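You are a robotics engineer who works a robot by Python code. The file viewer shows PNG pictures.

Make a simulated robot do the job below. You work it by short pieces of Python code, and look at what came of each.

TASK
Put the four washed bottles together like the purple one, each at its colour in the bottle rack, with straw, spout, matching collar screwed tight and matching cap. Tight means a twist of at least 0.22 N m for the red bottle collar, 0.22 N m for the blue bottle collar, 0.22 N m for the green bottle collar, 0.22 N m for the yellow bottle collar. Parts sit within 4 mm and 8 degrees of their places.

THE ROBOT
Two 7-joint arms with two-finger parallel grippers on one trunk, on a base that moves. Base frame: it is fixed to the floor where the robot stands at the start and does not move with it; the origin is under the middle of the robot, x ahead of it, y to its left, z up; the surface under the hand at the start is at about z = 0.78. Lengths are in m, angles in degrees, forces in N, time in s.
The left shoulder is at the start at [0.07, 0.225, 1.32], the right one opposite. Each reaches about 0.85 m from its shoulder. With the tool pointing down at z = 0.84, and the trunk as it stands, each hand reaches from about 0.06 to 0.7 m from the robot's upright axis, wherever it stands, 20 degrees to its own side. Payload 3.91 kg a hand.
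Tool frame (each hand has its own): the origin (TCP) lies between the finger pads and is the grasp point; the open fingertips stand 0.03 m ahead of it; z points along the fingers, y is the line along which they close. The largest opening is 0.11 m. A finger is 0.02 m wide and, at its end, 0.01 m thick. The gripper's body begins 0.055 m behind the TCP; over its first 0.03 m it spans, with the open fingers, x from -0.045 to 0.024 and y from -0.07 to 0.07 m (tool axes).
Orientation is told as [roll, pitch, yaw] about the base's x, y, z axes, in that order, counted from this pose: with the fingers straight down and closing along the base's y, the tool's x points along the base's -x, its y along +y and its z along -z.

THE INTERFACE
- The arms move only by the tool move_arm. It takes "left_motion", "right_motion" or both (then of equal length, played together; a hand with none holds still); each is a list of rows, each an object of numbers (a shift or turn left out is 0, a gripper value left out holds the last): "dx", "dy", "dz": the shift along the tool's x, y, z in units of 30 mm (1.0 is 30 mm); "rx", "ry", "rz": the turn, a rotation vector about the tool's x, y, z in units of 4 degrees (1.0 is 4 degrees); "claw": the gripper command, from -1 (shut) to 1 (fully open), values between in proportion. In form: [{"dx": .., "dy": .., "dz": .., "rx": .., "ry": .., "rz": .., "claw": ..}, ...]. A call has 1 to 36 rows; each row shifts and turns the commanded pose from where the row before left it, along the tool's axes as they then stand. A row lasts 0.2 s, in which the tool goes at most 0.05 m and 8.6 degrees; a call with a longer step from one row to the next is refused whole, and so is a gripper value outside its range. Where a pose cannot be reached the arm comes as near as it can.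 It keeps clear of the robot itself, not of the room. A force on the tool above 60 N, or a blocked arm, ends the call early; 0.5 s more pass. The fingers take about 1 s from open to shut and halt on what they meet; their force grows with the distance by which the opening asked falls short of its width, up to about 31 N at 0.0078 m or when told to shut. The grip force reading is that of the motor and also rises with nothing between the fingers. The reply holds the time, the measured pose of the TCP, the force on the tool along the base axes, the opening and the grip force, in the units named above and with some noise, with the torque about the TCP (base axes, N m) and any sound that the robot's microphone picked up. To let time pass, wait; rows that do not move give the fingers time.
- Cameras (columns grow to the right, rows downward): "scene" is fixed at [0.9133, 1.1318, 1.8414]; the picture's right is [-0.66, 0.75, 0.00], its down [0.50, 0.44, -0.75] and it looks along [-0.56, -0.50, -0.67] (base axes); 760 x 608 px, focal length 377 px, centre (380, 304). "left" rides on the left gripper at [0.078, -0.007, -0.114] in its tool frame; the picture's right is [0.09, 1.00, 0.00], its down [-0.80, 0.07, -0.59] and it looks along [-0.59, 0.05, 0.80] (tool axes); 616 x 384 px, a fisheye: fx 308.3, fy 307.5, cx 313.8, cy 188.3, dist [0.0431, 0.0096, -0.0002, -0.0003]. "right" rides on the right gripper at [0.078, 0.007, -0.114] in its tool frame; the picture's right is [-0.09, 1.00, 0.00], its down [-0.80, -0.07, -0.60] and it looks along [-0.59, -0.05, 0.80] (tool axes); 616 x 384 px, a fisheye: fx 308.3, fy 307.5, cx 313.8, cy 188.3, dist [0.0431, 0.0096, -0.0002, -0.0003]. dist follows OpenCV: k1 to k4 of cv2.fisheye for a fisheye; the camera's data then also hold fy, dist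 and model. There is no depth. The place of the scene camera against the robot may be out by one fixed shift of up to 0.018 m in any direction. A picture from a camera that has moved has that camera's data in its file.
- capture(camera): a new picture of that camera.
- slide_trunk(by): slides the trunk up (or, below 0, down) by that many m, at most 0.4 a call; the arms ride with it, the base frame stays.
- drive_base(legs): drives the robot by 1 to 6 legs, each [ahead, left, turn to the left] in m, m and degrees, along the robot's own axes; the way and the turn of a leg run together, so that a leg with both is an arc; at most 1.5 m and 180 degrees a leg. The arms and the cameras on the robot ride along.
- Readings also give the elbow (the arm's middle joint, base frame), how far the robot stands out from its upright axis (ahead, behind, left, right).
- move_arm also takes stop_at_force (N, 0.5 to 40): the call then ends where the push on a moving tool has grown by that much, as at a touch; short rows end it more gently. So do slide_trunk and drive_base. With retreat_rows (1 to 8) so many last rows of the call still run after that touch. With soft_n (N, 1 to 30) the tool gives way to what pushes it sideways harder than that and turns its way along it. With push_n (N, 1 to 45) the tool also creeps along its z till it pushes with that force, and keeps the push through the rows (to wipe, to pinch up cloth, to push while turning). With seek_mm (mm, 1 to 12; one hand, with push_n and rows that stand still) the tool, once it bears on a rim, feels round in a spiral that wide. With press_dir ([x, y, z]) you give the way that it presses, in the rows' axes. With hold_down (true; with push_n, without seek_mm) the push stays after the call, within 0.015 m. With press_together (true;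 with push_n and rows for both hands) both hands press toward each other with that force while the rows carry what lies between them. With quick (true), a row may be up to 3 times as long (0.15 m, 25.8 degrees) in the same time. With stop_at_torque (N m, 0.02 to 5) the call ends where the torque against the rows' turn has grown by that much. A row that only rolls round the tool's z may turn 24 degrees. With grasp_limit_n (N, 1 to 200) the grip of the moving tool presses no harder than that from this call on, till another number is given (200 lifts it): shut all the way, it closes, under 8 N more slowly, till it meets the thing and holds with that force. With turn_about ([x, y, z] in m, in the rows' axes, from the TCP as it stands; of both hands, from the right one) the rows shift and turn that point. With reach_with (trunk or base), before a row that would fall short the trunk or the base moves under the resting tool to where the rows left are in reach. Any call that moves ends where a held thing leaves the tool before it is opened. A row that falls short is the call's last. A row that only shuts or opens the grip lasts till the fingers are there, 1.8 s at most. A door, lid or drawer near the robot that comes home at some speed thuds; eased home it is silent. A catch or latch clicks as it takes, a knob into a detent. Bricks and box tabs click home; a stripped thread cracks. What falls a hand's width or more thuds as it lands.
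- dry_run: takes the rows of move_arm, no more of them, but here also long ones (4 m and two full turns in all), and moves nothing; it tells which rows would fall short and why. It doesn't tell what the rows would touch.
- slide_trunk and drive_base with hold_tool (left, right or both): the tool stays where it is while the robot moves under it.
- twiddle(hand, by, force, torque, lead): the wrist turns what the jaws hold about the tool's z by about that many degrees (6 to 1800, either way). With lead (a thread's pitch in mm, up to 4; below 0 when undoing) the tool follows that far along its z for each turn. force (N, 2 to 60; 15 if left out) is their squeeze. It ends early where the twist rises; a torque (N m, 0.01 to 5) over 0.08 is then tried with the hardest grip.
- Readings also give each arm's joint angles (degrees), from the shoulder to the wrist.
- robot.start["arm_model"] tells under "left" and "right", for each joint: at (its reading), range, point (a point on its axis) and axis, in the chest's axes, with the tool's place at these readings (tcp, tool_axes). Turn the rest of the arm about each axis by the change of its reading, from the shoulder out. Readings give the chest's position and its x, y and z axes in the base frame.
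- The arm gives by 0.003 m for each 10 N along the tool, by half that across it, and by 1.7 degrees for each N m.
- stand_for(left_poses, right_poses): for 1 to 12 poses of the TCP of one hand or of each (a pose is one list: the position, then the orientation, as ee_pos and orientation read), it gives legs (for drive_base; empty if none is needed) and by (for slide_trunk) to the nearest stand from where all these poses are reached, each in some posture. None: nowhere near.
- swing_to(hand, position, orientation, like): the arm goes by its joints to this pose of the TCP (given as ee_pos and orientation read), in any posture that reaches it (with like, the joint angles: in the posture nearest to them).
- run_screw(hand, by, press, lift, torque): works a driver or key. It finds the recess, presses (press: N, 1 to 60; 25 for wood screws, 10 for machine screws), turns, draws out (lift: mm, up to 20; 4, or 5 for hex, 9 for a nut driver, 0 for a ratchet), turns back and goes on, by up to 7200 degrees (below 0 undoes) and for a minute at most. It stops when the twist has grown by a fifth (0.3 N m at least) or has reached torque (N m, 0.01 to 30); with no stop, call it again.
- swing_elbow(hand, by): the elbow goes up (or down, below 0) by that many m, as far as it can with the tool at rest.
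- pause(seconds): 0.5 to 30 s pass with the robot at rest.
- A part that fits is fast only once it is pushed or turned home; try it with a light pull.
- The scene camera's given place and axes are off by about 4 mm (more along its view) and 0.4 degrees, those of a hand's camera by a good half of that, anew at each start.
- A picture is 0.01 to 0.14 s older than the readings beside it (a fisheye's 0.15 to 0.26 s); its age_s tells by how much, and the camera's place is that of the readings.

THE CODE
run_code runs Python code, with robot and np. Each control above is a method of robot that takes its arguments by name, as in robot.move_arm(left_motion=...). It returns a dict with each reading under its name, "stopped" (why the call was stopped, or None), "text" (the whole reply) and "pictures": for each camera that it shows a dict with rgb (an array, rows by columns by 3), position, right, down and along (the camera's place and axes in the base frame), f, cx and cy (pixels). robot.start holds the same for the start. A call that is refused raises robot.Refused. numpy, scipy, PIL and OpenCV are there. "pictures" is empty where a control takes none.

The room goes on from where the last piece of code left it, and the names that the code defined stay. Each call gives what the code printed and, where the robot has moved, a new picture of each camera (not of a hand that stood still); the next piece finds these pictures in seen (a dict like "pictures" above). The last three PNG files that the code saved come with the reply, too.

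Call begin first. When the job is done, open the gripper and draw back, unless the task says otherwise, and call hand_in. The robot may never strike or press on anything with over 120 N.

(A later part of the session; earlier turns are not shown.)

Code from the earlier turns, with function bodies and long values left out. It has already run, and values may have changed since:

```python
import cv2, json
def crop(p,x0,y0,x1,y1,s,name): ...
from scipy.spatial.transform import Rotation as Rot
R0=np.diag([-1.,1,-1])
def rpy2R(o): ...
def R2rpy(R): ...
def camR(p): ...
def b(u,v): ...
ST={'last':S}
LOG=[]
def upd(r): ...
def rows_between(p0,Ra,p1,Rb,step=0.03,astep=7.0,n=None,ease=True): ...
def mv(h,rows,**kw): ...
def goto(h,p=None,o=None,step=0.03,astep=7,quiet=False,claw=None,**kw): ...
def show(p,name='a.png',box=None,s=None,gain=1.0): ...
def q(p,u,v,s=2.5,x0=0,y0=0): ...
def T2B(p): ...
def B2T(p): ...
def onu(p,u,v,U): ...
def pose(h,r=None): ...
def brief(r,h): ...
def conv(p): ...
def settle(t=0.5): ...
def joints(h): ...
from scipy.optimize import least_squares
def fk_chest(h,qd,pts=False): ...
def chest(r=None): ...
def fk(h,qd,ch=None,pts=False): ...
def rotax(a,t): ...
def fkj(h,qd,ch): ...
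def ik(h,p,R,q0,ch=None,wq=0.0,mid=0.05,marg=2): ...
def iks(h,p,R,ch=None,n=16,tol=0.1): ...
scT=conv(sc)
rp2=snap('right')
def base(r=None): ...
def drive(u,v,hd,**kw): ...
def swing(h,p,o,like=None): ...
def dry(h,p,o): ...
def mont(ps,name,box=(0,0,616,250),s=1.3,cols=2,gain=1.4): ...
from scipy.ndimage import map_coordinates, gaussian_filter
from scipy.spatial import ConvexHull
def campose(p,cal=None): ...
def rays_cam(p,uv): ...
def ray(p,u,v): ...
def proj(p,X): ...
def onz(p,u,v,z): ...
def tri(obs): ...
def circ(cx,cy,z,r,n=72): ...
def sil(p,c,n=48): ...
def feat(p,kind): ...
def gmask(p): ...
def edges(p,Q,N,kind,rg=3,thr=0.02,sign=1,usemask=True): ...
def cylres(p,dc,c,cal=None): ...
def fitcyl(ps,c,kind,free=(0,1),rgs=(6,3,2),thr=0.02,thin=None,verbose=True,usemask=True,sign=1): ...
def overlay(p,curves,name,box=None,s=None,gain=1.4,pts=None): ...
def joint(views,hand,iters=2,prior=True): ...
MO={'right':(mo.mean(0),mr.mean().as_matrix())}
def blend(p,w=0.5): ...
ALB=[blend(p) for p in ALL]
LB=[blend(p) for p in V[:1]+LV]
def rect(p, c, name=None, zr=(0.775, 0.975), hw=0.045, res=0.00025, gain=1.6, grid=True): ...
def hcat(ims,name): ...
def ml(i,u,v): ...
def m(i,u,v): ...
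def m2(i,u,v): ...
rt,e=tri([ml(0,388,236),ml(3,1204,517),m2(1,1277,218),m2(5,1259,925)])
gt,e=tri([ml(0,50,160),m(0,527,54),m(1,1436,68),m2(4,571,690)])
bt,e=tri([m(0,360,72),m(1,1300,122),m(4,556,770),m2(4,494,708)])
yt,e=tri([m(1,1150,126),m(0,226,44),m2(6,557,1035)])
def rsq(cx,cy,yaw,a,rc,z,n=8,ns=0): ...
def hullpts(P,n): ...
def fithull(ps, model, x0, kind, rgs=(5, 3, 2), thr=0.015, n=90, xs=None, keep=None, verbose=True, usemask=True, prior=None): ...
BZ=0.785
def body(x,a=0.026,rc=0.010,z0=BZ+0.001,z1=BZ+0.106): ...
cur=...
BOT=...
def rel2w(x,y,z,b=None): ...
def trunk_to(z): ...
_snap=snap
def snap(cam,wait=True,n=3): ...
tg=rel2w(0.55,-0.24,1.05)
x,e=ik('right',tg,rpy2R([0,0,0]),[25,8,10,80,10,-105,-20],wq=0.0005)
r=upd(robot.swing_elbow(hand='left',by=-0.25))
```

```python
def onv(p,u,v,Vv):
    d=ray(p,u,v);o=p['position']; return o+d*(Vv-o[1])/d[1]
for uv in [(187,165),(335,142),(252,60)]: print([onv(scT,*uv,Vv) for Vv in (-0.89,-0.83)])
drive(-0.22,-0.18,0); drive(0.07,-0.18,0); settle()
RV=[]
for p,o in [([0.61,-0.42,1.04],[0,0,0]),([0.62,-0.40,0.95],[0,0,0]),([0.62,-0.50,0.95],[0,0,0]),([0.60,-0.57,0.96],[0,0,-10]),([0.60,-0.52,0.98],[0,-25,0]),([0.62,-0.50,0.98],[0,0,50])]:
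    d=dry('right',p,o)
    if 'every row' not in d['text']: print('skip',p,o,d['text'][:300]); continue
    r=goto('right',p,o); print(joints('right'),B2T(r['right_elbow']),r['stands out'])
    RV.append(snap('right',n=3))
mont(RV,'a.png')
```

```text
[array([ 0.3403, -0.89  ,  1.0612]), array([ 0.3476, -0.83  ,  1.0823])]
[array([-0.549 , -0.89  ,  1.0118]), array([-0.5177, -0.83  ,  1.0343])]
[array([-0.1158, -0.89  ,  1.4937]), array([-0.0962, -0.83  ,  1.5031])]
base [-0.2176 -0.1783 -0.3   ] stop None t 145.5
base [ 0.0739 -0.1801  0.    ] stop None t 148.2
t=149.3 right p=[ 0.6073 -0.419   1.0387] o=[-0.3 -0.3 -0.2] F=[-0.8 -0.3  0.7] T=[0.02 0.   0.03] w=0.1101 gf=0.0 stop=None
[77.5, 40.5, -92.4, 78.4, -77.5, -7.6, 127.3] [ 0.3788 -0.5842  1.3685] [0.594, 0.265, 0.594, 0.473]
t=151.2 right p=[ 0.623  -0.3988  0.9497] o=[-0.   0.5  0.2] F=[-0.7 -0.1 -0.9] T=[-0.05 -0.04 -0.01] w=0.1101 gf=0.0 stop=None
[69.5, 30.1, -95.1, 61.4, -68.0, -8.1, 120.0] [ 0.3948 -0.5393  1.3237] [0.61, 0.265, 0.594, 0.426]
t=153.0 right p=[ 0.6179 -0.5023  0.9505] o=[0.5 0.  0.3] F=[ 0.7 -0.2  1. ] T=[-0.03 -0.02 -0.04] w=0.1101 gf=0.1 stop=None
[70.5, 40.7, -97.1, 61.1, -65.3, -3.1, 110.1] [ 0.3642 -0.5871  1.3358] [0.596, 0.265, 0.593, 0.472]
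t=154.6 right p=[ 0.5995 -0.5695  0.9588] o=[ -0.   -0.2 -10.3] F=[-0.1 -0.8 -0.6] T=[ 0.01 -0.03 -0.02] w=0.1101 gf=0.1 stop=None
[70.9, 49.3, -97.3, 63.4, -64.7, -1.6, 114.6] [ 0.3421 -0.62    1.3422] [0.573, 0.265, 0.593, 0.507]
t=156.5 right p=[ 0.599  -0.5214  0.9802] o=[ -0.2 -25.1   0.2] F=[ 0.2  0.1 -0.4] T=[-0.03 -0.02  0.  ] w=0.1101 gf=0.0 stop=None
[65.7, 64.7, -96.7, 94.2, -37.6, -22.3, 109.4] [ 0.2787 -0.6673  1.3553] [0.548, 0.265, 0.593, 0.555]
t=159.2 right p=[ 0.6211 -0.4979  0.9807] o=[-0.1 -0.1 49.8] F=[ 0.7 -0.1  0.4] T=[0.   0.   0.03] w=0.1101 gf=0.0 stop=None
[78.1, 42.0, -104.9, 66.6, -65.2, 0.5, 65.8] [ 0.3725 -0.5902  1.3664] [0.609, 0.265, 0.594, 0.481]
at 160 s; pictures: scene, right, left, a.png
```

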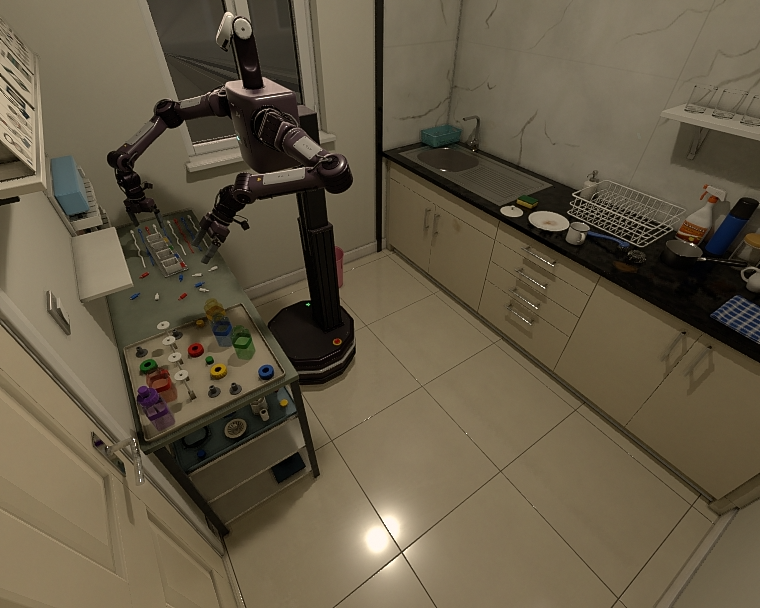

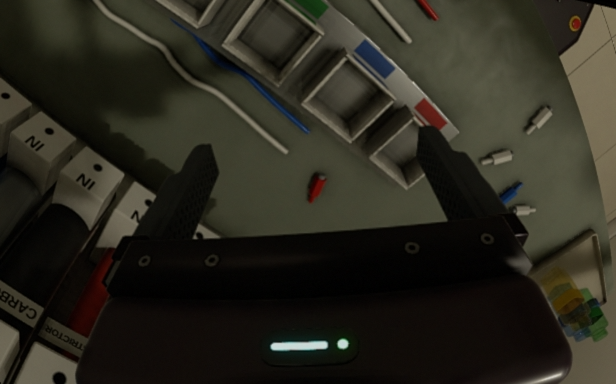

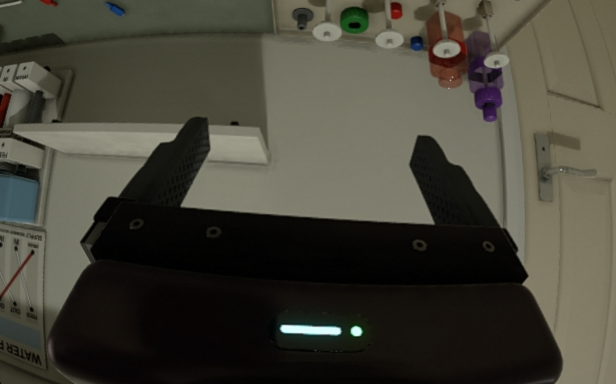

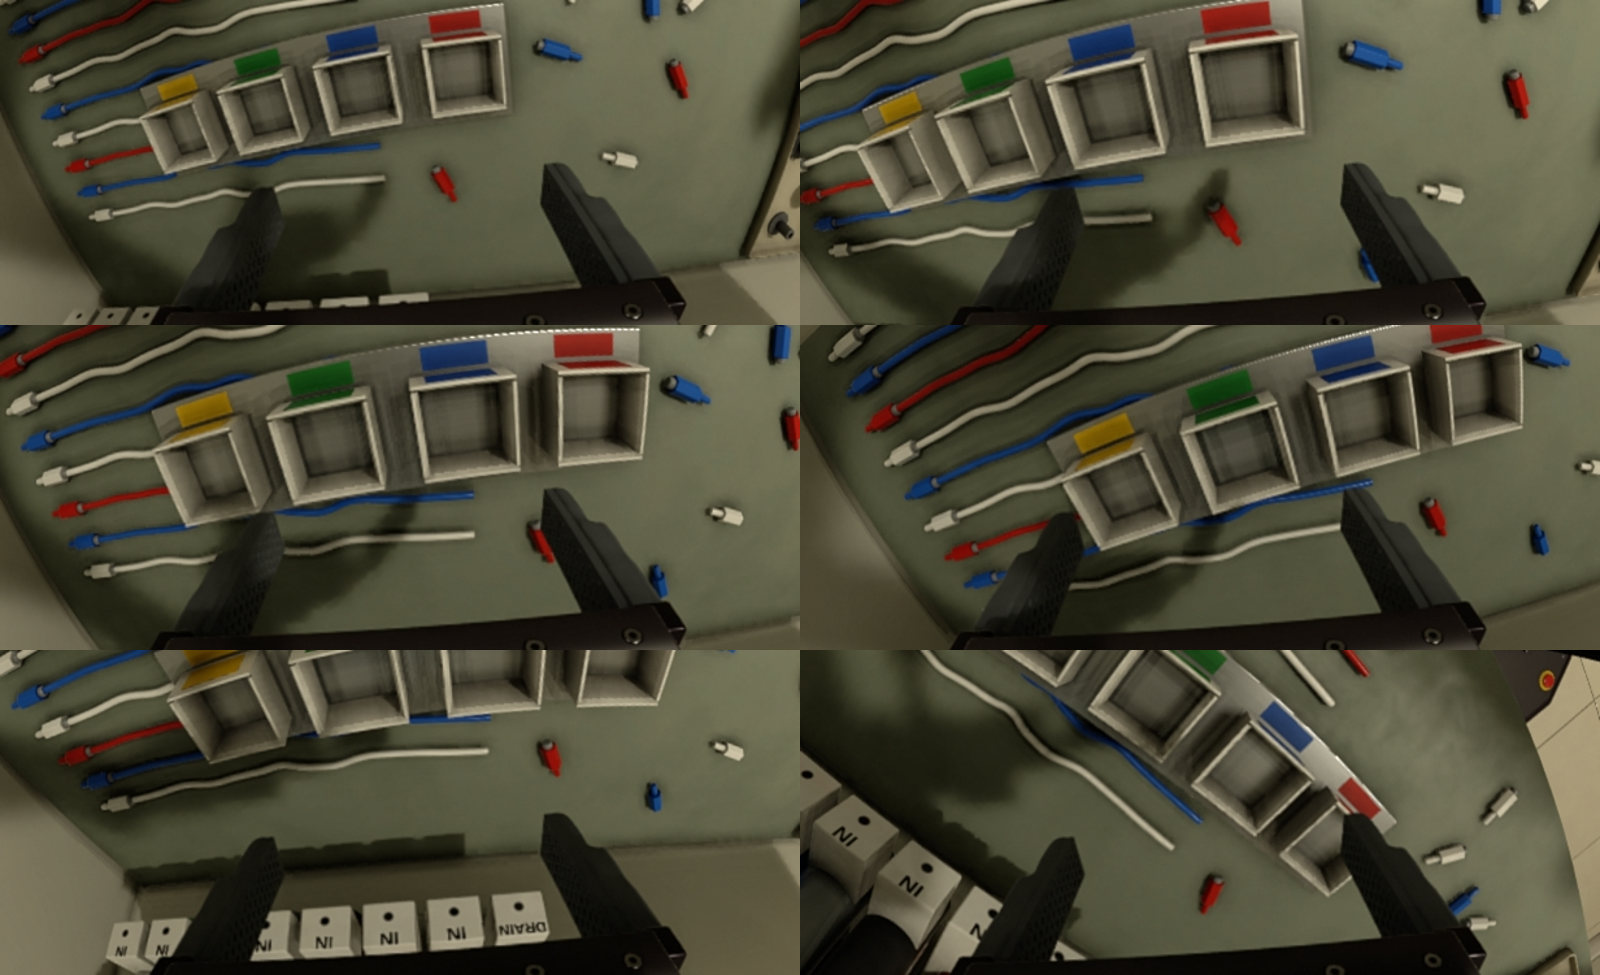

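```python
def mr_(i,u,v): return (RV[i],(u-800*(i%2)+.5)/1.3-.5,(v-325*(i//2)+.5)/1.3-.5)
C={}
C['red_fl']=tri([mr_(0,504,108),mr_(1,1302,133),mr_(2,642,459),mr_(4,657,701),mr_(3,1521,427)])
C['red_fr']=tri([mr_(0,431,115),mr_(1,1205,144),mr_(2,560,464),mr_(4,578,705),mr_(5,1329,895)])
C['red_nl']=tri([mr_(0,500,34),mr_(1,1297,33),mr_(2,648,369)])
C['yel_fr']=tri([mr_(0,166,172),mr_(2,188,524),mr_(3,1101,547),mr_(4,211,761)])
C['yel_nr']=tri([mr_(0,142,123),mr_(2,156,449),mr_(3,1064,484),mr_(4,172,697)])
for k,v in C.items(): print(k,v[0],np.abs(v[1]).max())
def ortho(p,c,z,hw=(0.06,0.06),res=0.0003,gain=1.5):
    us=np.arange(c[0]+hw[0],c[0]-hw[0],-res); vs=np.arange(c[1]+hw[1],c[1]-hw[1],-res); Vv,U=np.meshgrid(vs,us)
    P=np.c_[U.ravel(),Vv.ravel(),np.full(U.size,z)]; X=proj(p,P).astype(np.float32).reshape(*U.shape,2)
    return cv2.remap(np.clip(p['rgb']*gain,0,255).astype(np.uint8),X[...,0],X[...,1],cv2.INTER_CUBIC)
def rackpts(x,n=9):
    cu,cv,yaw,pit,h,z=x; y=np.radians(yaw); e1=np.array([np.cos(y),np.sin(y)]); e2=np.array([-np.sin(y),np.cos(y)]); P=[];T=[]
    for i in range(4):
        c=np.array([cu,cv])+(1.5-i)*pit*e2
        for a,b in((e1,e2),(-e1,e2),(e2,e1),(-e2,e1)):
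            for t in np.linspace(-.75,.75,n): P.append(np.r_[c+h*a+h*t*b,z]);T.append(np.r_[b,0])
    return np.array(P),np.array(T)
c4=(C['red_fl'][0]+C['yel_nr'][0])/2
x=np.array([c4[0],c4[1],np.degrees(np.arctan2(C['yel_fr'][0][0]-C['red_fl'][0][0],C['red_fl'][0][1]-C['yel_fr'][0][1])),(C['red_fr'][0][1]-C['yel_fr'][0][1])/3,0.030,c4[2]])
print(x)
for it in range(3):
    ob=[]
    for p in RV:
        P,T=rackpts(x); Q=proj(p,P); t=proj(p,P+T*.001)-Q; N=np.c_[t[:,1],-t[:,0]]; N/=np.linalg.norm(N,axis=1)[:,None]
        tt=np.arange(-3,3.01,.1); X=Q[:,None]+tt[None,:,None]*N[:,None]; F=feat(p,'white'); g=lambda X:map_coordinates(F,[X[...,1],X[...,0]],order=3,mode='nearest')
        G=g(X)-0.5*(g(X+2.5*N[:,None])+g(X-2.5*N[:,None])); i=G.argmax(1); k=np.arange(len(Q))
        ok=(i>0)&(i<len(tt)-1)&(G[k,i]>0.04)&(Q[:,1]>4)&(Q[:,0]>4); E=X[k,i]; Ei=np.clip(E.round().astype(int),0,[615,383]); ok&=gmask(p)[Ei[:,1],Ei[:,0]]==0
        ob.append((p,ok,E,N))
    s=least_squares(lambda x:np.concatenate([((proj(p,rackpts(x)[0])-E)*N).sum(1)[ok] for p,ok,E,N in ob]),x,loss='cauchy',f_scale=.6,x_scale=[.001,.001,.3,.001,.001,.001]); x=s.x; print(x,np.median(np.abs(s.fun)),len(s.fun))
RK=x.copy(); y=np.radians(RK[2]); PK={k:RK[:2]+(1.5-i)*RK[3]*np.array([-np.sin(y),np.cos(y)]) for i,k in enumerate(['red','blue','green','yellow'])}; print(PK)
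overlay(RV[2],[rackpts(RK)[0]],'a.png',(100,0,520,170),3.6)
ims=[ortho(RV[i],PK[k],RK[5],(0.045,0.045),0.00025) for i,k in((1,'red'),(2,'blue'),(3,'green'),(3,'yellow'))]
for im in ims:
    for a in range(20,360,40):
        for b in range(20,360,40): cv2.circle(im,(a,b),1,(0,255,255),-1)
hcat(ims,'b.png')
```

```text
red_fl [ 0.6343 -0.3385  0.8239] 2.7
red_fr [ 0.6174 -0.4057  0.8733] 21.2
red_nl [ 0.5721 -0.342   0.8214] 1.3
yel_fr [ 0.6603 -0.6707  0.8204] 0.5
yel_nr [ 0.6031 -0.679   0.814 ] 3.0
[ 0.6187 -0.5087  4.4729  0.0883  0.03    0.8189]
[ 0.6161 -0.5065  4.3609  0.0897  0.0306  0.8243] 0.34209787874561765 552
[ 0.6158 -0.506   4.3442  0.0897  0.0305  0.8255] 0.28144742107170784 776
[ 0.6158 -0.506   4.3431  0.0897  0.0305  0.8255] 0.2997739301942721 776
{'red': array([ 0.6056, -0.3718]), 'blue': array([ 0.6124, -0.4613]), 'green': array([ 0.6192, -0.5507]), 'yellow': array([ 0.626 , -0.6402])}
at 160 s; pictures: a.png, b.png
```

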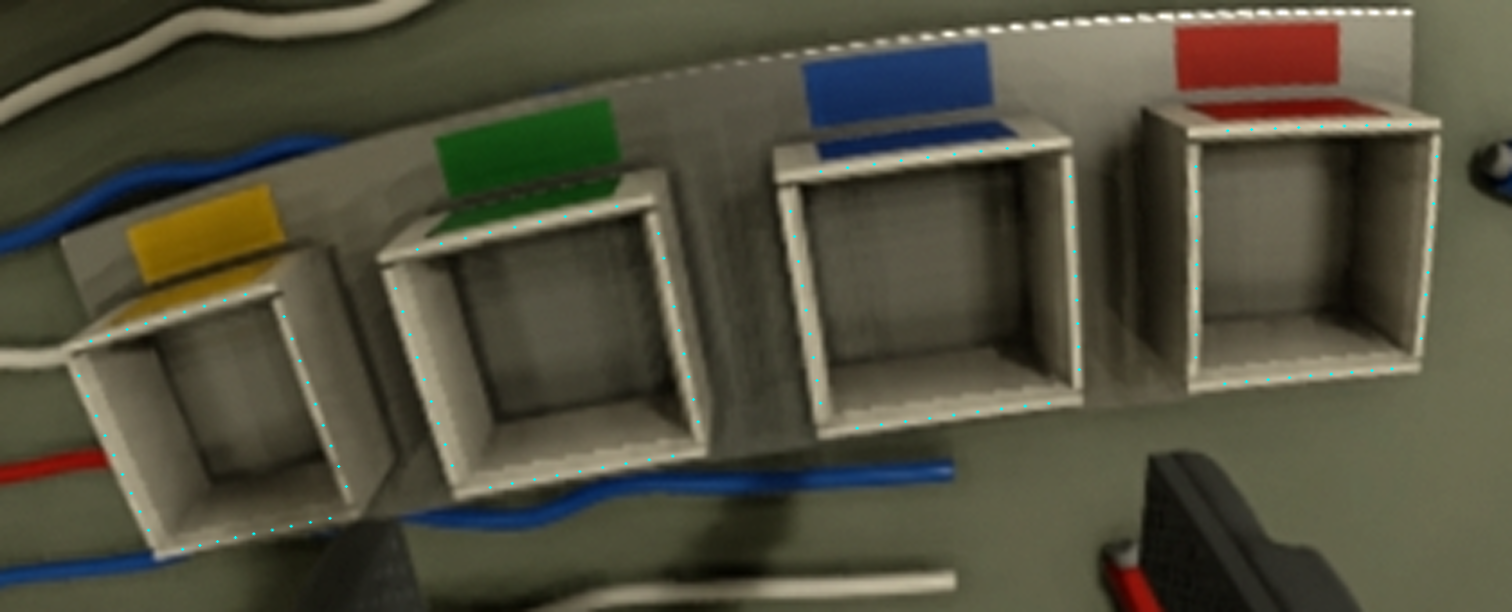

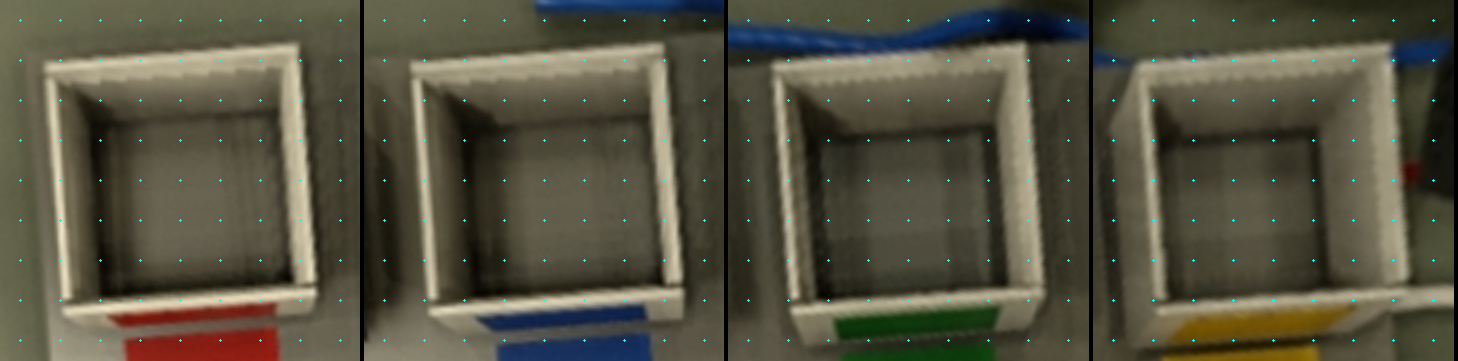

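```python
print('DRAIN',tri([mr_(4,518,906),(rp2,229,196)]))
H='right'
def claw_of(w): return float(np.clip(w/0.11*2-1,-1,1))
def poseb(h=H):
    settle(); raw=conv(robot.capture(camera=h)['pictures'][h]); t,R=pose(h); o,Mr=MO[h]; Rc=camR(raw).T@Mr
    return 0.5*(t+raw['position']-Rc@o),Rot.from_matrix([Rc,R]).mean().as_matrix()
def go(p=None,o=None,h=H,step=0.03,astep=7,claw=None,check=True,quiet=False,**kw):
    p0,Ra=poseb(h)
    p1=p0 if p is None else np.array(p,float); Rb=Ra if o is None else (rpy2R(o) if np.ndim(o)==1 else o)
    rows=rows_between(p0,Ra,p1,Rb,step,astep)
    if claw is not None: rows[0]['claw']=claw
    if check:
        d=robot.dry_run(**{h+'_motion':rows[:36]})
        if 'every row' not in d['text']: raise RuntimeError('unreachable: '+d['text'])
    r=mv(h,rows,**kw)
    if not quiet or r['stopped'] or 'out of reach' in r['text']: brief(r,h)
    if 'out of reach' in r['text']: raise RuntimeError('fell short')
    return r
def fine(p,o,h=H,tol=0.0007,n=2):
    R=rpy2R(o) if np.ndim(o)==1 else o
    for i in range(n):
        p0,Ra=poseb(h); e=np.linalg.norm(p0-p); ea=np.degrees(Rot.from_matrix(Ra.T@R).magnitude())
        if e<tol and ea<0.3: return p0,Ra
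        mv(h,rows_between(p0,Ra,np.array(p,float),R,0.01,3))
    return poseb(h)
def grip(w,lim=None,h=H,n=2,quiet=False):
    kw={} if lim is None else dict(grasp_limit_n=lim)
    r=upd(robot.move_arm(**{h+'_motion':[dict(claw=claw_of(w))]+[{}]*n},**kw))
    if not quiet: brief(r,h)
    return r
def wshift(d,n=1,h=H,**kw):
    R=pose(h)[1]; t=R.T@np.array(d,float)/0.03/n
    r=mv(h,[dict(dx=float(t[0]),dy=float(t[1]),dz=float(t[2])) for i in range(n)],**kw); return r
def down(d,f=3,rs=0.001,h=H,quiet=False):
    r=wshift([0,0,-d],max(1,int(np.ceil(d/rs))),h,stop_at_force=f)
    if not quiet: brief(r,h)
    return r
def force(h=H,t=1.0):
    r=settle(t); return B2T(r[h+'_mean force'])
def stand(u,v,D=0.48,dv=0.02):
    for h in (0,10,20,30,40,50):
        c,s=np.cos(np.radians(h)),np.sin(np.radians(h))
        b=np.array([u-D-(0.07*c+0.225*s),v+dv-(0.07*s-0.225*c),h])
        if b[0]<=0.075: return b
    b[0]=0.075; return b
def carry(z=1.06,o=None,x=0.52):
    b=base(); return go(rel2w(x,-0.24,z),o if o is not None else [0,0,b[2]+20],quiet=True)
def travel(b):
    c=base()
    if b[2]<c[2]: drive(*b,turn_first=True)
    else: drive(*b)
    if ST['last']['stopped']: raise RuntimeError(ST['last']['stopped'])
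carry()
b=BOT['yellow']; st=stand(*b[:2]); print(st)
travel(st)
go([b[0],b[1],1.0],[0,0,b[2]],claw=claw_of(0.075)); print(joints(H))
p=snap(H)
x,e,ob=fithull([p],lambda x:body(x,rc=0.012),b,'yellow',xs=[.001,.001,2],rgs=(3,2))
overlay(p,[rsq(*x,0.026,0.012,z,ns=40) for z in (BZ,0.867)]+[circ(x[0],x[1],0.915,0.0195,30)],'a.png',(180,0,480,240),3.5)
```

```text
DRAIN (array([ 0.7876, -0.4355,  0.8996]), [array([ 0.5, -0.7]), array([-0.3,  0.4])])
[-0.0122  0.3693  0.    ]
base [-0.0035  0.371  -0.6   ] stop None t 165.4
t=167.2 right p=[0.5361 0.1236 1.0001] o=[ 0.   0.3 25.1] F=[-0.2  0.4  0.4] T=[0.05 0.01 0.  ] w=0.0751 gf=0.1 stop=None
[78.9, 36.1, -102.0, 70.7, -69.6, -2.4, 99.5]
yellow [ 0.5364  0.1251 24.6249] n 72 med|r| 0.46
at 168 s; pictures: scene, right, left, a.png
```

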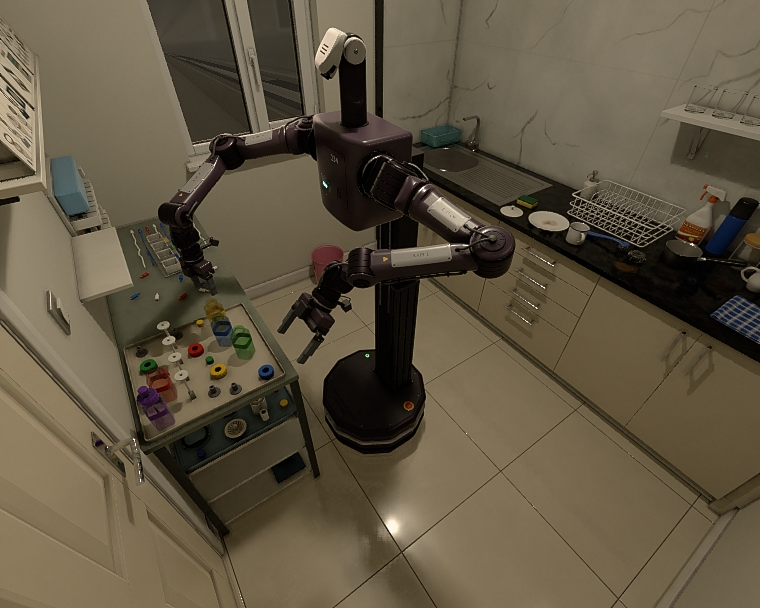

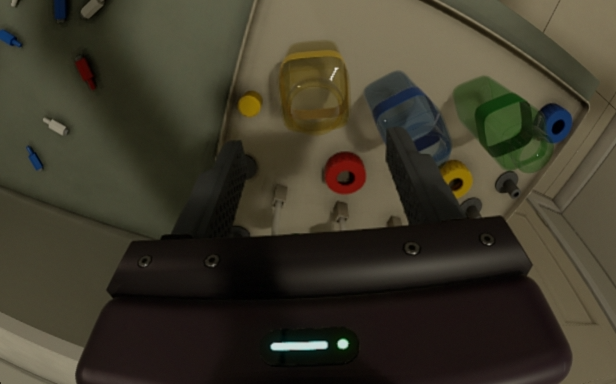

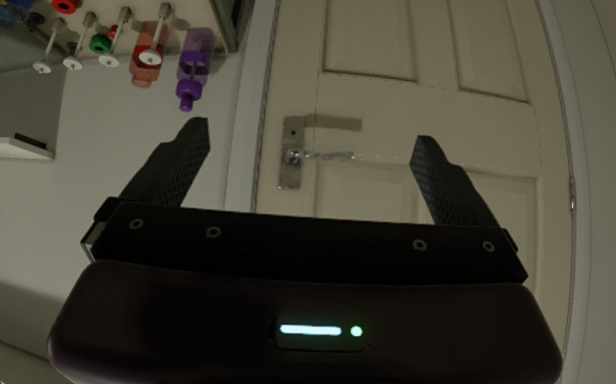

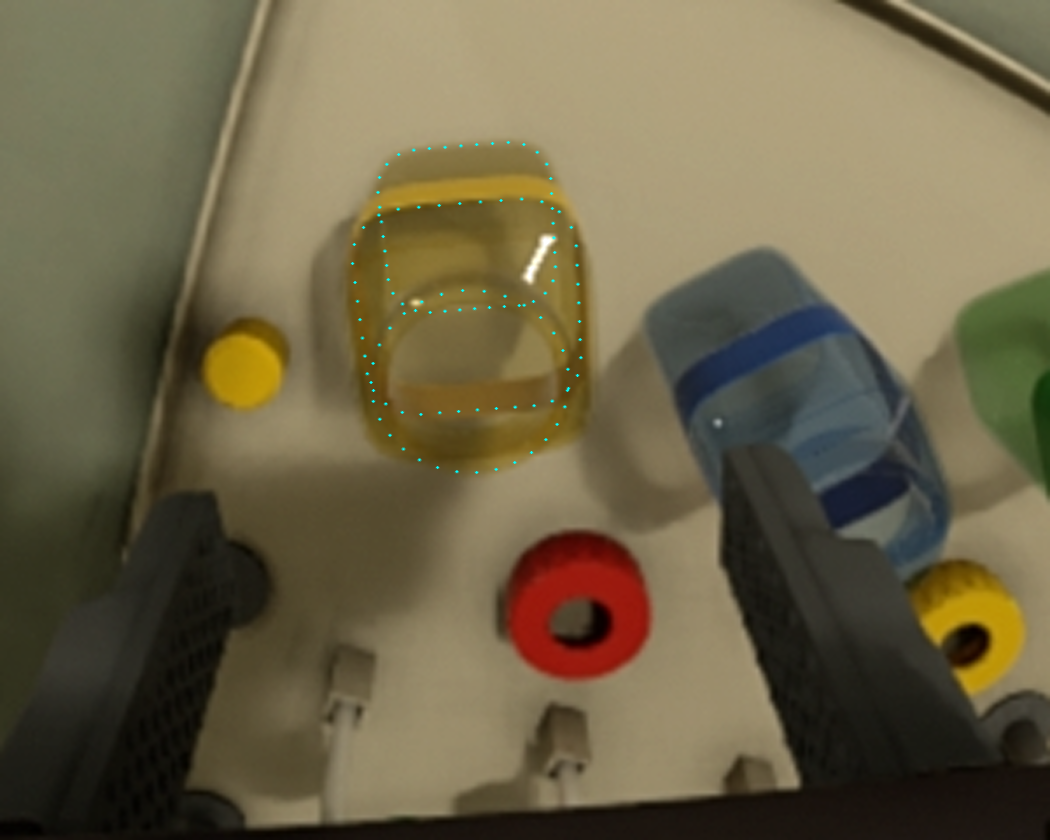

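```python
trunk_to(1.35)
b=np.array([0.537,0.1247,24.8])
go([b[0],b[1],0.95],[0,0,b[2]])
go([b[0],b[1],0.885],[0,0,b[2]],step=0.01,stop_at_force=5)
print(fine([b[0],b[1],0.885],[0,0,b[2]])[0])
p=snap(H)
x,e,ob=fithull([p],lambda x:body(x,rc=0.012),b,'yellow',xs=[.001,.001,2],rgs=(3,2))
print('in hand',p['R'].T@(np.r_[x[:2],BZ]-p['tcp']))
grip(0,15)
print(force())
p2=snap(H)
hcat([overlay(p,[rsq(*x,0.026,0.012,z,ns=40) for z in (BZ,0.867)],None,(180,0,480,250),2.5),overlay(p2,[],None,(180,0,480,250),2.5)],'a.png')
```

```text
t=170.3 right p=[0.5371 0.1265 0.949 ] o=[ 0.   0.  25.1] F=[-0.4 -0.1  0. ] T=[0.01 0.01 0.  ] w=0.0751 gf=0.1 stop=None
t=173.8 right p=[0.5386 0.1232 0.8867] o=[-0.1 -0.1 24.7] F=[ 0.1 -0.4 -0.6] T=[-0.03 -0.01 -0.01] w=0.0751 gf=0.0 stop=None
[0.5382 0.1234 0.8861]
yellow [ 0.5374  0.1244 26.292 ] n 53 med|r| 0.58
in hand [0.0005 0.0013 0.101 ]
t=178.9 right p=[0.5385 0.1238 0.8862] o=[-0.   0.2 24.5] F=[-1.1  0.   2.8] T=[0.01 0.03 0.03] w=0.0536 gf=15.3 stop=None
[-0.8917  0.548   1.75  ]
at 180 s; pictures: scene, right, left, a.png
```

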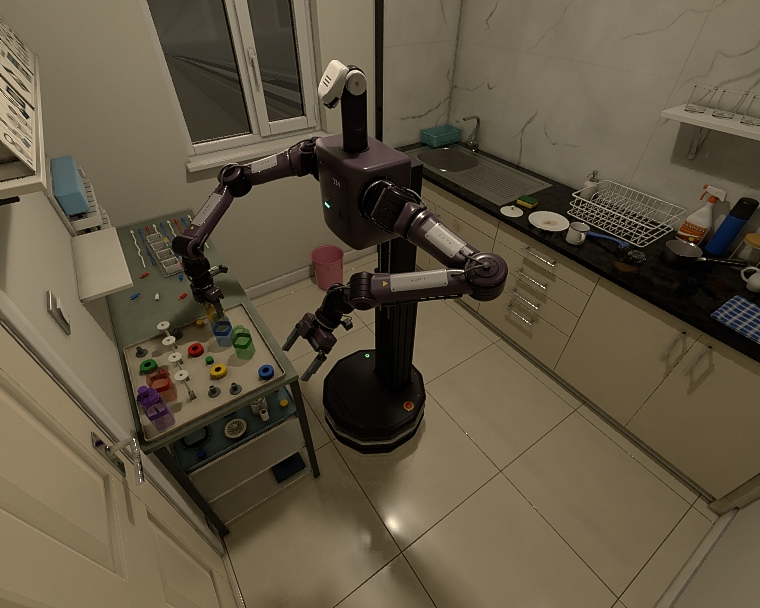

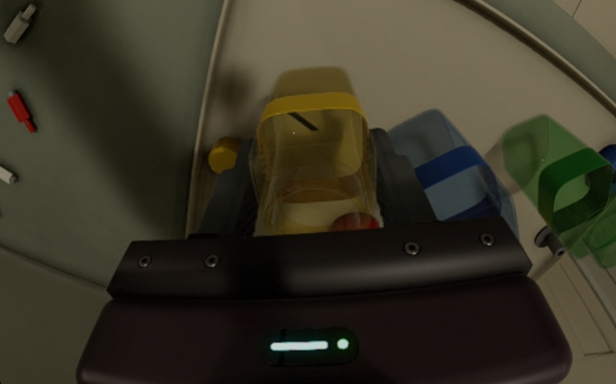

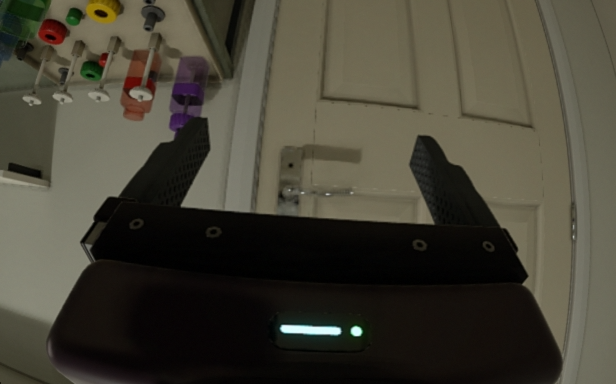

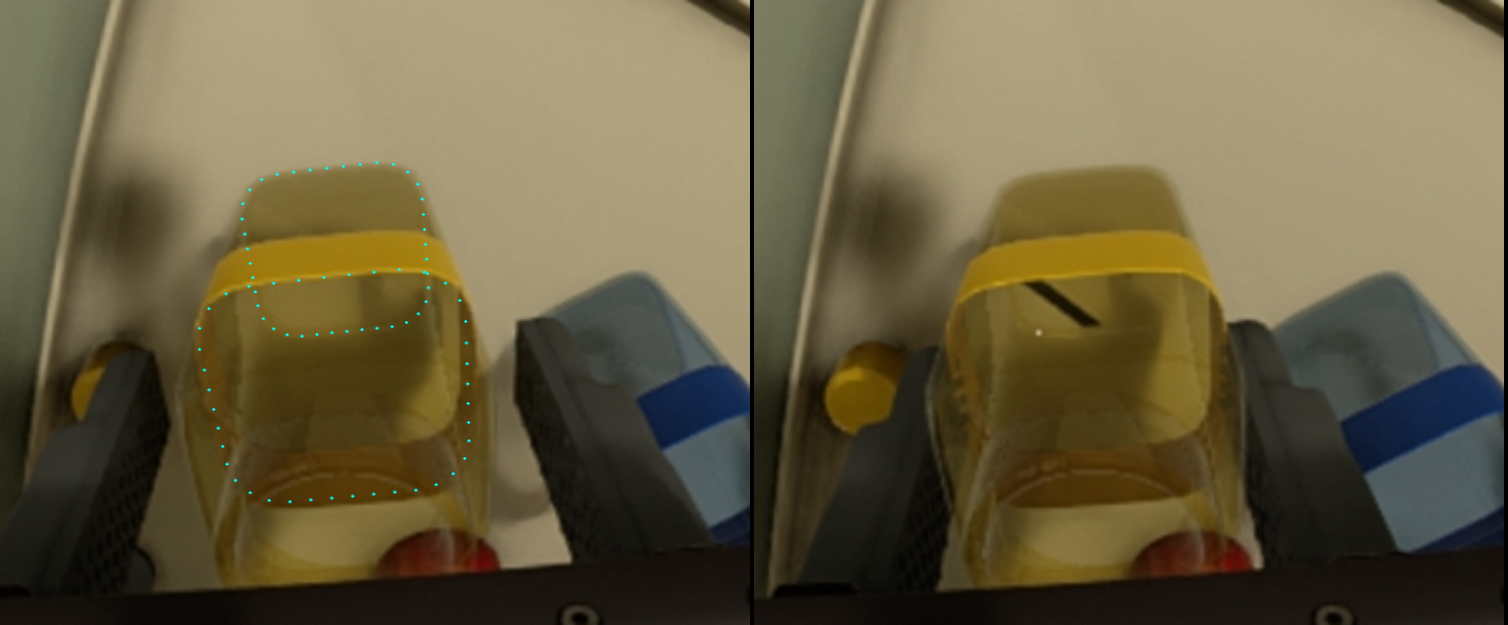

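```python
def inhand_cam(p):
    # a copy of the picture whose frame is the tool frame with z up (x = -tool x, y = tool y), origin at the TCP
    a={k:v for k,v in p.items() if k not in('_M','_mask')}
    o,Mr=MO[p['hand']]; a['position']=R0@o; a['right'],a['down'],a['along']=Mr@R0.T; a['tcp']=np.zeros(3); a['R']=R0.copy(); return a
def bottle_in_hand(p,kind,zb=-0.101):
    a=inhand_cam(p)
    x,e,ob=fithull([a],lambda x:body(x,0.0265,0.012,zb+0.001,zb+0.106),[0,0,0],kind,xs=[.001,.001,2],rgs=(4,3,2),keep=lambda p,Q,N:Q[:,1]<125,n=160)
    return x,a
print(bottle_in_hand(p2,'yellow')[0])
wshift([0,0,0.02],4); r=go([0.537,0.124,1.06],[0,0,24.8]); print(force())
p3=snap(H); ih,a=bottle_in_hand(p3,'yellow')
carry(o=[0,0,4.3])
RST={'yellow':[0.075,-0.27,0],'green':[0.07,-0.25,0],'blue':[0.065,-0.21,0],'red':[0.06,-0.13,0]}
travel(RST['yellow'])
k='yellow'
go([*PK[k],0.98],[0,0,RK[2]]); r=go([*PK[k],0.94],[0,0,RK[2]],step=0.015); print(joints(H),B2T(r['right_elbow']))
print(fine([*PK[k],0.94],[0,0,RK[2]])[0])
p=snap(H)
def fitrack(ps,x0=None,free=(0,1)):
    x=np.array(RK if x0 is None else x0); free=list(free)
    def mk(y): z=x.copy(); z[free]=y; return z
    for it in range(3):
        ob=[]
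        for p in ps:
            P,T=rackpts(x); Q=proj(p,P); t=proj(p,P+T*.001)-Q; N=np.c_[t[:,1],-t[:,0]]; N/=np.linalg.norm(N,axis=1)[:,None]
            tt=np.arange(-4,4.01,.1); X=Q[:,None]+tt[None,:,None]*N[:,None]; F=feat(p,'white'); g=lambda X:map_coordinates(F,[X[...,1],X[...,0]],order=3,mode='nearest')
            G=g(X)-0.5*(g(X+3*N[:,None])+g(X-3*N[:,None])); i=G.argmax(1); kk=np.arange(len(Q))
            ok=(i>0)&(i<len(tt)-1)&(G[kk,i]>0.04)&(Q[:,1]>4)&(Q[:,0]>4); E=X[kk,i]; Ei=np.clip(E.round().astype(int),0,[615,383]); ok&=gmask(p)[Ei[:,1],Ei[:,0]]==0
            ob.append((p,ok,E,N))
        s=least_squares(lambda y:np.concatenate([((proj(p,rackpts(mk(y))[0])-E)*N).sum(1)[ok] for p,ok,E,N in ob]),x[free],loss='cauchy',f_scale=.6,x_scale=.001); x=mk(s.x)
    print('rack shift mm',(x-RK)[:2]*1000,'med',np.median(np.abs(s.fun)).round(2),len(s.fun)); return x
x=fitrack([p]); ih,a=bottle_in_hand(p,k)
bc=p['tcp']+p['R']@R0@np.r_[ih[:2],-0.101]; print('bottom centre',bc,'pocket',PK[k]+(x-RK)[:2])
overlay(p,[rackpts(x)[0],rsq(bc[0],bc[1],RK[2]+ih[2],0.0265,0.012,bc[2],ns=40)],'a.png',(220,0,560,200),4)
```

```text
yellow [ 0.0006  0.0015 -0.3744] n 40 med|r| 0.32
[ 0.0006  0.0015 -0.3744]
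t=183.9 right p=[0.5338 0.1238 1.0595] o=[-0.1  0.1 25.2] F=[-1.1  0.4 -0.8] T=[ 0.01  0.01 -0.03] w=0.0536 gf=15.3 stop=None
[ 0.1233  0.124  -0.58  ]
yellow [ 0.0008  0.0015 -0.3702] n 42 med|r| 0.33
base [ 0.0745 -0.2586  0.    ] stop None t 190.8
t=194.5 right p=[ 0.6249 -0.6416  0.9796] o=[ 0.1 -0.2  4.5] F=[-0.7 -0.9 -1.7] T=[ 0.03 -0.    0.02] w=0.0536 gf=15.3 stop=None
t=196.6 right p=[ 0.6262 -0.6379  0.9396] o=[-0.2 -0.   4.5] F=[-0.4  0.5 -1. ] T=[ 0.01 -0.02 -0.02] w=0.0536 gf=15.3 stop=None
[89.2, 43.1, -121.7, 64.6, -60.0, 12.6, 110.2] [ 0.3662 -0.6818  1.3375]
[ 0.6261 -0.6401  0.9399]
rack shift mm [0.1343 0.7866] med 0.2 136
yellow [0.0016 0.0008 0.9025] n 43 med|r| 0.49
bottom centre [ 0.6281 -0.6387  0.8389] pocket [ 0.6261 -0.6394]
at 200 s; pictures: scene, right, left, a.png
```

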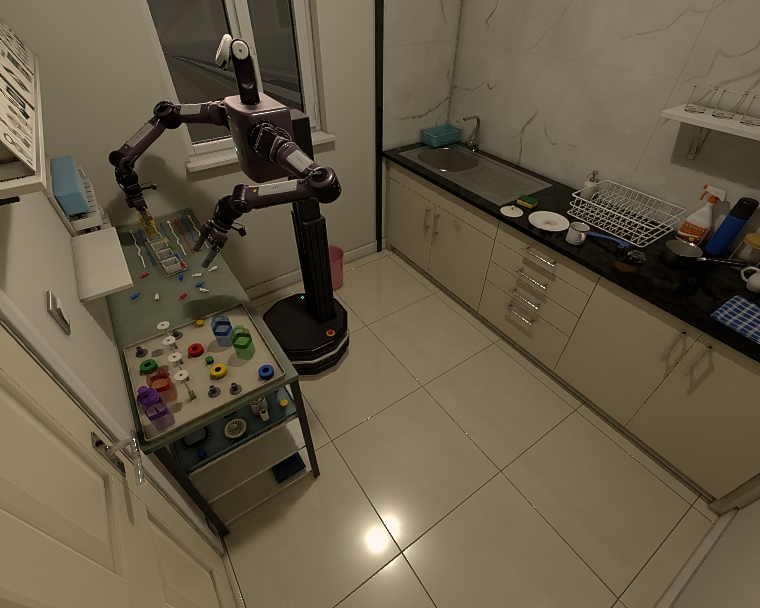

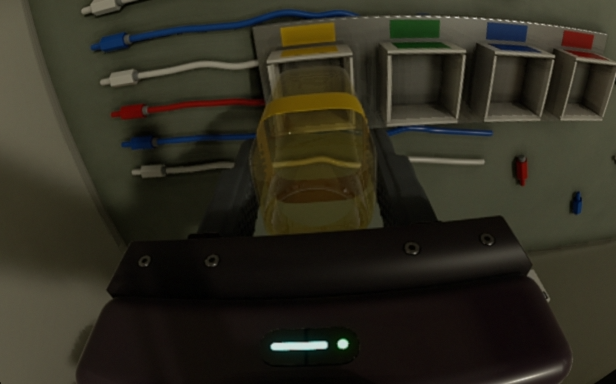

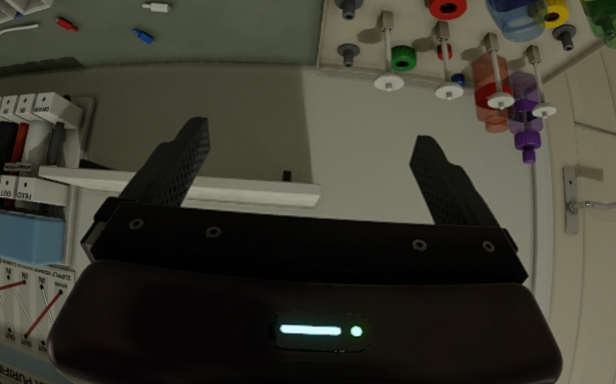

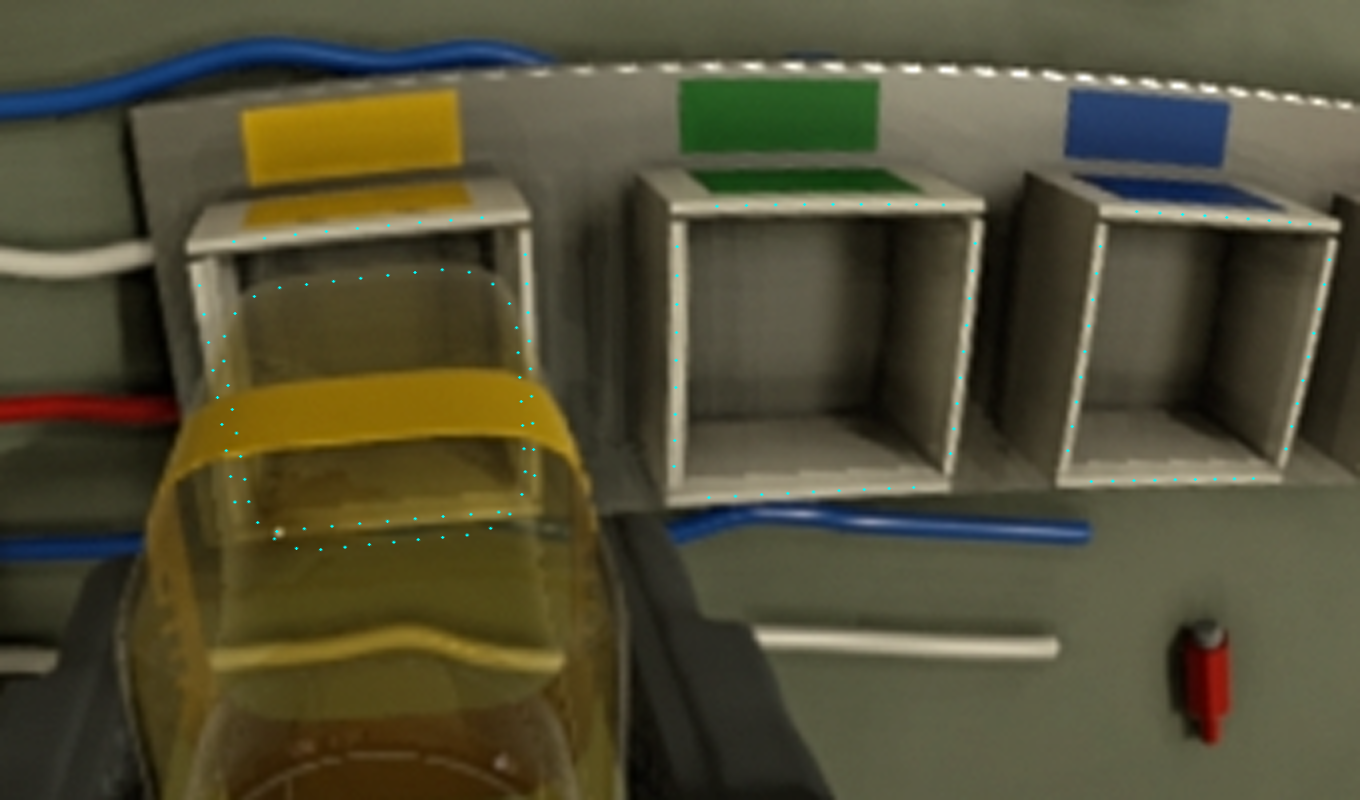

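```python
wshift([-0.0013,-0.001,0]); settle()
r=down(0.022,3,0.002)
if not r['stopped']:
    print(force()); r=down(0.024,3,0.003)
if not r['stopped']:
    print(force()); r=down(0.014,3,0.001)
print(force(),poseb()[0]); print(r['text'][-600:])
```

```text
t=203.3 right p=[ 0.6244 -0.6415  0.9175] o=[ 0.3 -0.1  4. ] F=[ 0.3 -0.4 -0.4] T=[-0.02 -0.01  0.01] w=0.0536 gf=15.3 stop=None
[-0.2258  0.077  -0.94  ]
t=206.2 right p=[ 0.6251 -0.6417  0.8945] o=[ 0.5 -0.3  4. ] F=[ 1.4  0.1 -1. ] T=[ 0.05 -0.1   0.04] w=0.0536 gf=15.0 stop=None
[ 1.2266  0.2072 -0.65  ]
t=208.4 right p=[ 0.6267 -0.6417  0.8926] o=[ 0.3 -0.3  4. ] F=[ 0.9  0.4 -0.6] T=[-0.03 -0.02  0.03] w=0.0536 gf=15.5 stop=stopped in row 4 (right hand): the force on the tool changed by as much as was asked; the commanded pose now lies on the row's line, as far along as the tool got
[ 1.2714 -0.1734 -0.31  ] [ 0.6256 -0.6415  0.8928]
5
right_joint angles: [82.4, 40.5, -120.9, 58.3, -55.2, 12.9, 109.1]
right_elbow: [0.2004, -0.7402, 1.3094]
right joints allow a turn about the tool's z of: [80.0, -290.0]
trunk travel left (down, up): [-0.847, 0.093]
robot x, y, heading: [0.0088, -0.2692, -14.2]
stands out: [0.604, 0.265, 0.593, 0.483]
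chest position: [0.0109, -0.2711, 1.3527]
chest axes: [[0.9677, -0.2521, -0.0036], [0.2521, 0.9677, -0.0001], [0.0035, -0.0008, 1.0]]
stopped in row 4 (right hand): the force on the tool changed by as much as was asked; the commanded pose now lies on the row's line, as far along as the tool got
at 210 s; pictures: scene, right
```

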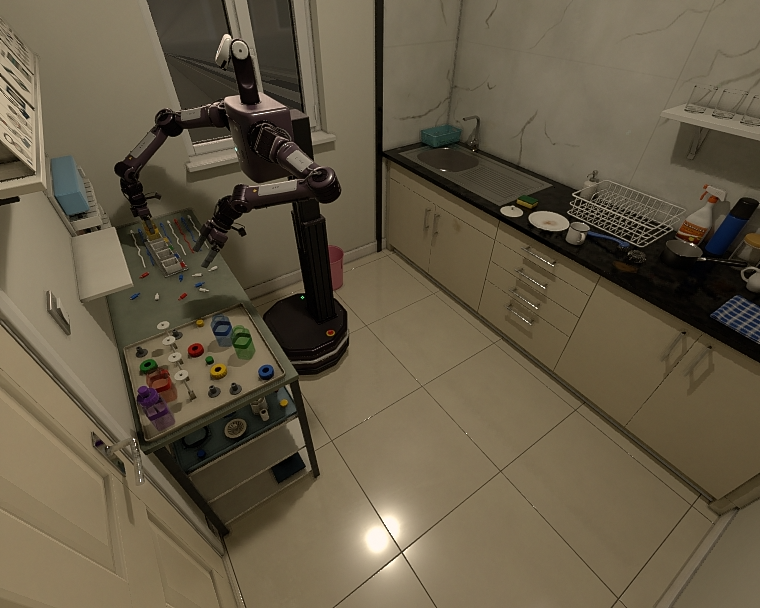

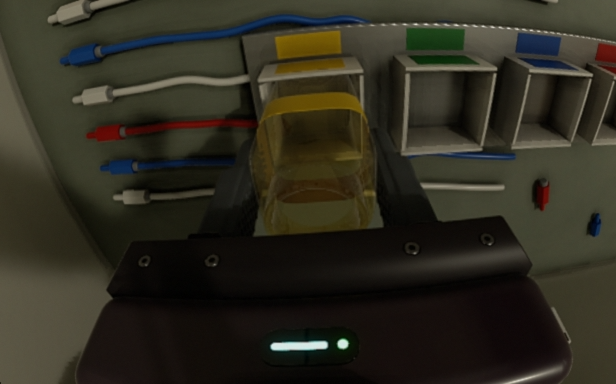

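```python
wshift([0.0007,0,0]); print(force())
r=down(0.012,5,0.001); print(force(),poseb()[0])
```

```text
[ 0.2281 -0.0454 -0.25  ]
t=212.8 right p=[ 0.6257 -0.6408  0.893 ] o=[0.2 0.1 3.8] F=[-0.7  0.1 -0.7] T=[ 0.01  0.02 -0.03] w=0.0536 gf=15.0 stop=stopped in row 5 (right hand): the force on the tool changed by as much as was asked; the commanded pose now lies on the row's line, as far along as the tool got
[-0.0537  0.1308 -0.21  ] [ 0.6256 -0.6409  0.8927]
at 214 s; pictures: scene
```

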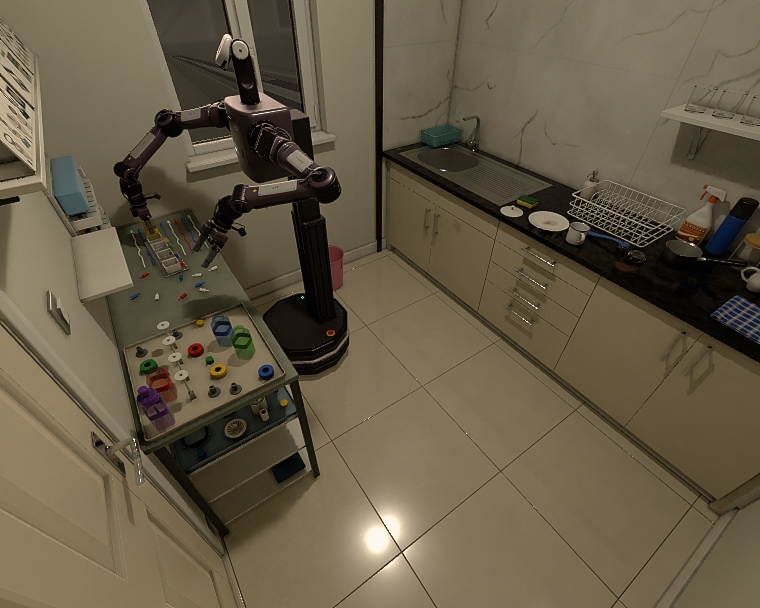

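```python
def lab(x): 
    cu,cv,z,a,b=x; y=np.radians(RK[2]); e1=np.array([np.cos(y),np.sin(y),0]); e2=np.array([-np.sin(y),np.cos(y),0])
    return np.array([np.array([cu,cv,z])+i*a*e1+j*b*e2 for i in(-1,1) for j in(-1,1)])
print(tri([mr_(0,327,36),mr_(1,1069,37),mr_(2,420,347),mr_(3,1312,349)]))
print(tri([mr_(0,234,60),mr_(1,961,73),mr_(2,287,372),mr_(3,1187,387)]))
X=tri([mr_(0,352,39),mr_(1,1102,43),mr_(2,454,356),mr_(3,1343,353),mr_(5,1286,727)])[0]
x,e,ob=fithull([RV[i] for i in (0,1,2,3,5)],lab,[*X,0.009,0.02],'blue',rgs=(2,2))
for uv in [(mr_(0,444,182),mr_(1,1223,220),mr_(4,550,757),mr_(5,1212,892))]: print('fitting on table',tri(list(uv))[0])
```

```text
(array([ 0.5635, -0.4862,  0.7899]), [array([-0.8, -0.4]), array([0.5, 0.8]), array([0.9, 0.1]), array([-0.3, -0.3])])
(array([ 0.5699, -0.5758,  0.7906]), [array([-0.3, -0.4]), array([-0.2, -0.6]), array([1. , 0.7]), array([-0.4,  0.6])])
blue [ 0.5696 -0.4646  0.7924  0.0075  0.0214] n 447 med|r| 0.23
fitting on table [ 0.7221 -0.3932  0.7867]
at 214 s; pictures: none, as the robot has not moved
```

```python
FZ=0.791
grip(0.068)
wshift([0,0,0.08],5); p=snap(H)
x,e,ob=fithull([p],lambda x:body(x,0.0265,0.012,FZ+.001,FZ+0.106),[*PK['yellow'],RK[2]],'yellow',xs=[.001,.001,2],rgs=(3,2))
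im1=overlay(p,[circ(x[0],x[1],FZ+0.13,0.0195,30)],None,(200,0,450,200),3)
def pick_bottle(k,yaw):
    carry(); b=BOT[k].copy(); b[2]=yaw; st=stand(*b[:2]); travel(st)
    go([b[0],b[1],1.0],[0,0,b[2]],claw=claw_of(0.074)); print(joints(H))
    p=snap(H)
    x,e,ob=fithull([p],lambda x:body(x,0.0265,0.012),b,k,xs=[.001,.001,2],rgs=(3,2))
    assert np.abs(x-b)[:2].max()<0.004 and abs(x[2]-b[2])<5,(x,b)
    b=(b+x)/2
    go([b[0],b[1],0.95],[0,0,b[2]],quiet=True)
    r=go([b[0],b[1],0.885],[0,0,b[2]],step=0.01,stop_at_force=6); assert not r['stopped']
    t,R=fine([b[0],b[1],0.885],[0,0,b[2]])
    r=grip(0,15); assert 0.051<r['right_grip_width']<0.056
    p=snap(H); ih,a=bottle_in_hand(p,k,BZ-t[2])
    wshift([0,0,0.02],4); go([b[0],b[1],1.06],[0,0,b[2]],quiet=True)
    p3=snap(H); ih,a=bottle_in_hand(p3,k,BZ-t[2])
    return ih,BZ-t[2],p3
ih,zb,p3=pick_bottle('green',47)
hcat([im1,overlay(p3,[],None,(200,0,450,200),3)],'a.png')
```

```text
t=215.5 right p=[ 0.6263 -0.6411  0.8917] o=[0.2 0.2 3.8] F=[-0.5 -0.2 -0.4] T=[ 0.01  0.01 -0.02] w=0.0675 gf=0.0 stop=None
yellow [ 0.6269 -0.6403  4.7566] n 39 med|r| 0.6
base [-0.0346  0.5577 -1.3   ] stop None t 225.0
t=227.1 right p=[0.5007 0.3165 1.001 ] o=[-0.3  0.  46.8] F=[0.3 0.6 0.5] T=[-0.05  0.01  0.02] w=0.0735 gf=0.1 stop=None
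[99.6, 35.1, -122.2, 82.5, -64.3, 10.8, 89.6]
green [ 0.5019  0.3159 45.1269] n 73 med|r| 0.38
t=232.7 right p=[0.5027 0.3164 0.8856] o=[-0.3 -0.1 46. ] F=[ 0.   0.2 -0.1] T=[-0.01  0.02 -0.01] w=0.0735 gf=0.1 stop=None
t=237.3 right p=[0.5013 0.3167 0.8845] o=[-0.3  0.3 46. ] F=[ 0.6 -0.9  0.2] T=[-0.03 -0.02 -0.01] w=0.0535 gf=14.3 stop=None
green [0.0008 0.0005 0.3848] n 48 med|r| 0.42
green [0.001  0.     0.3321] n 43 med|r| 0.25
at 242 s; pictures: scene, right, left, a.png
```

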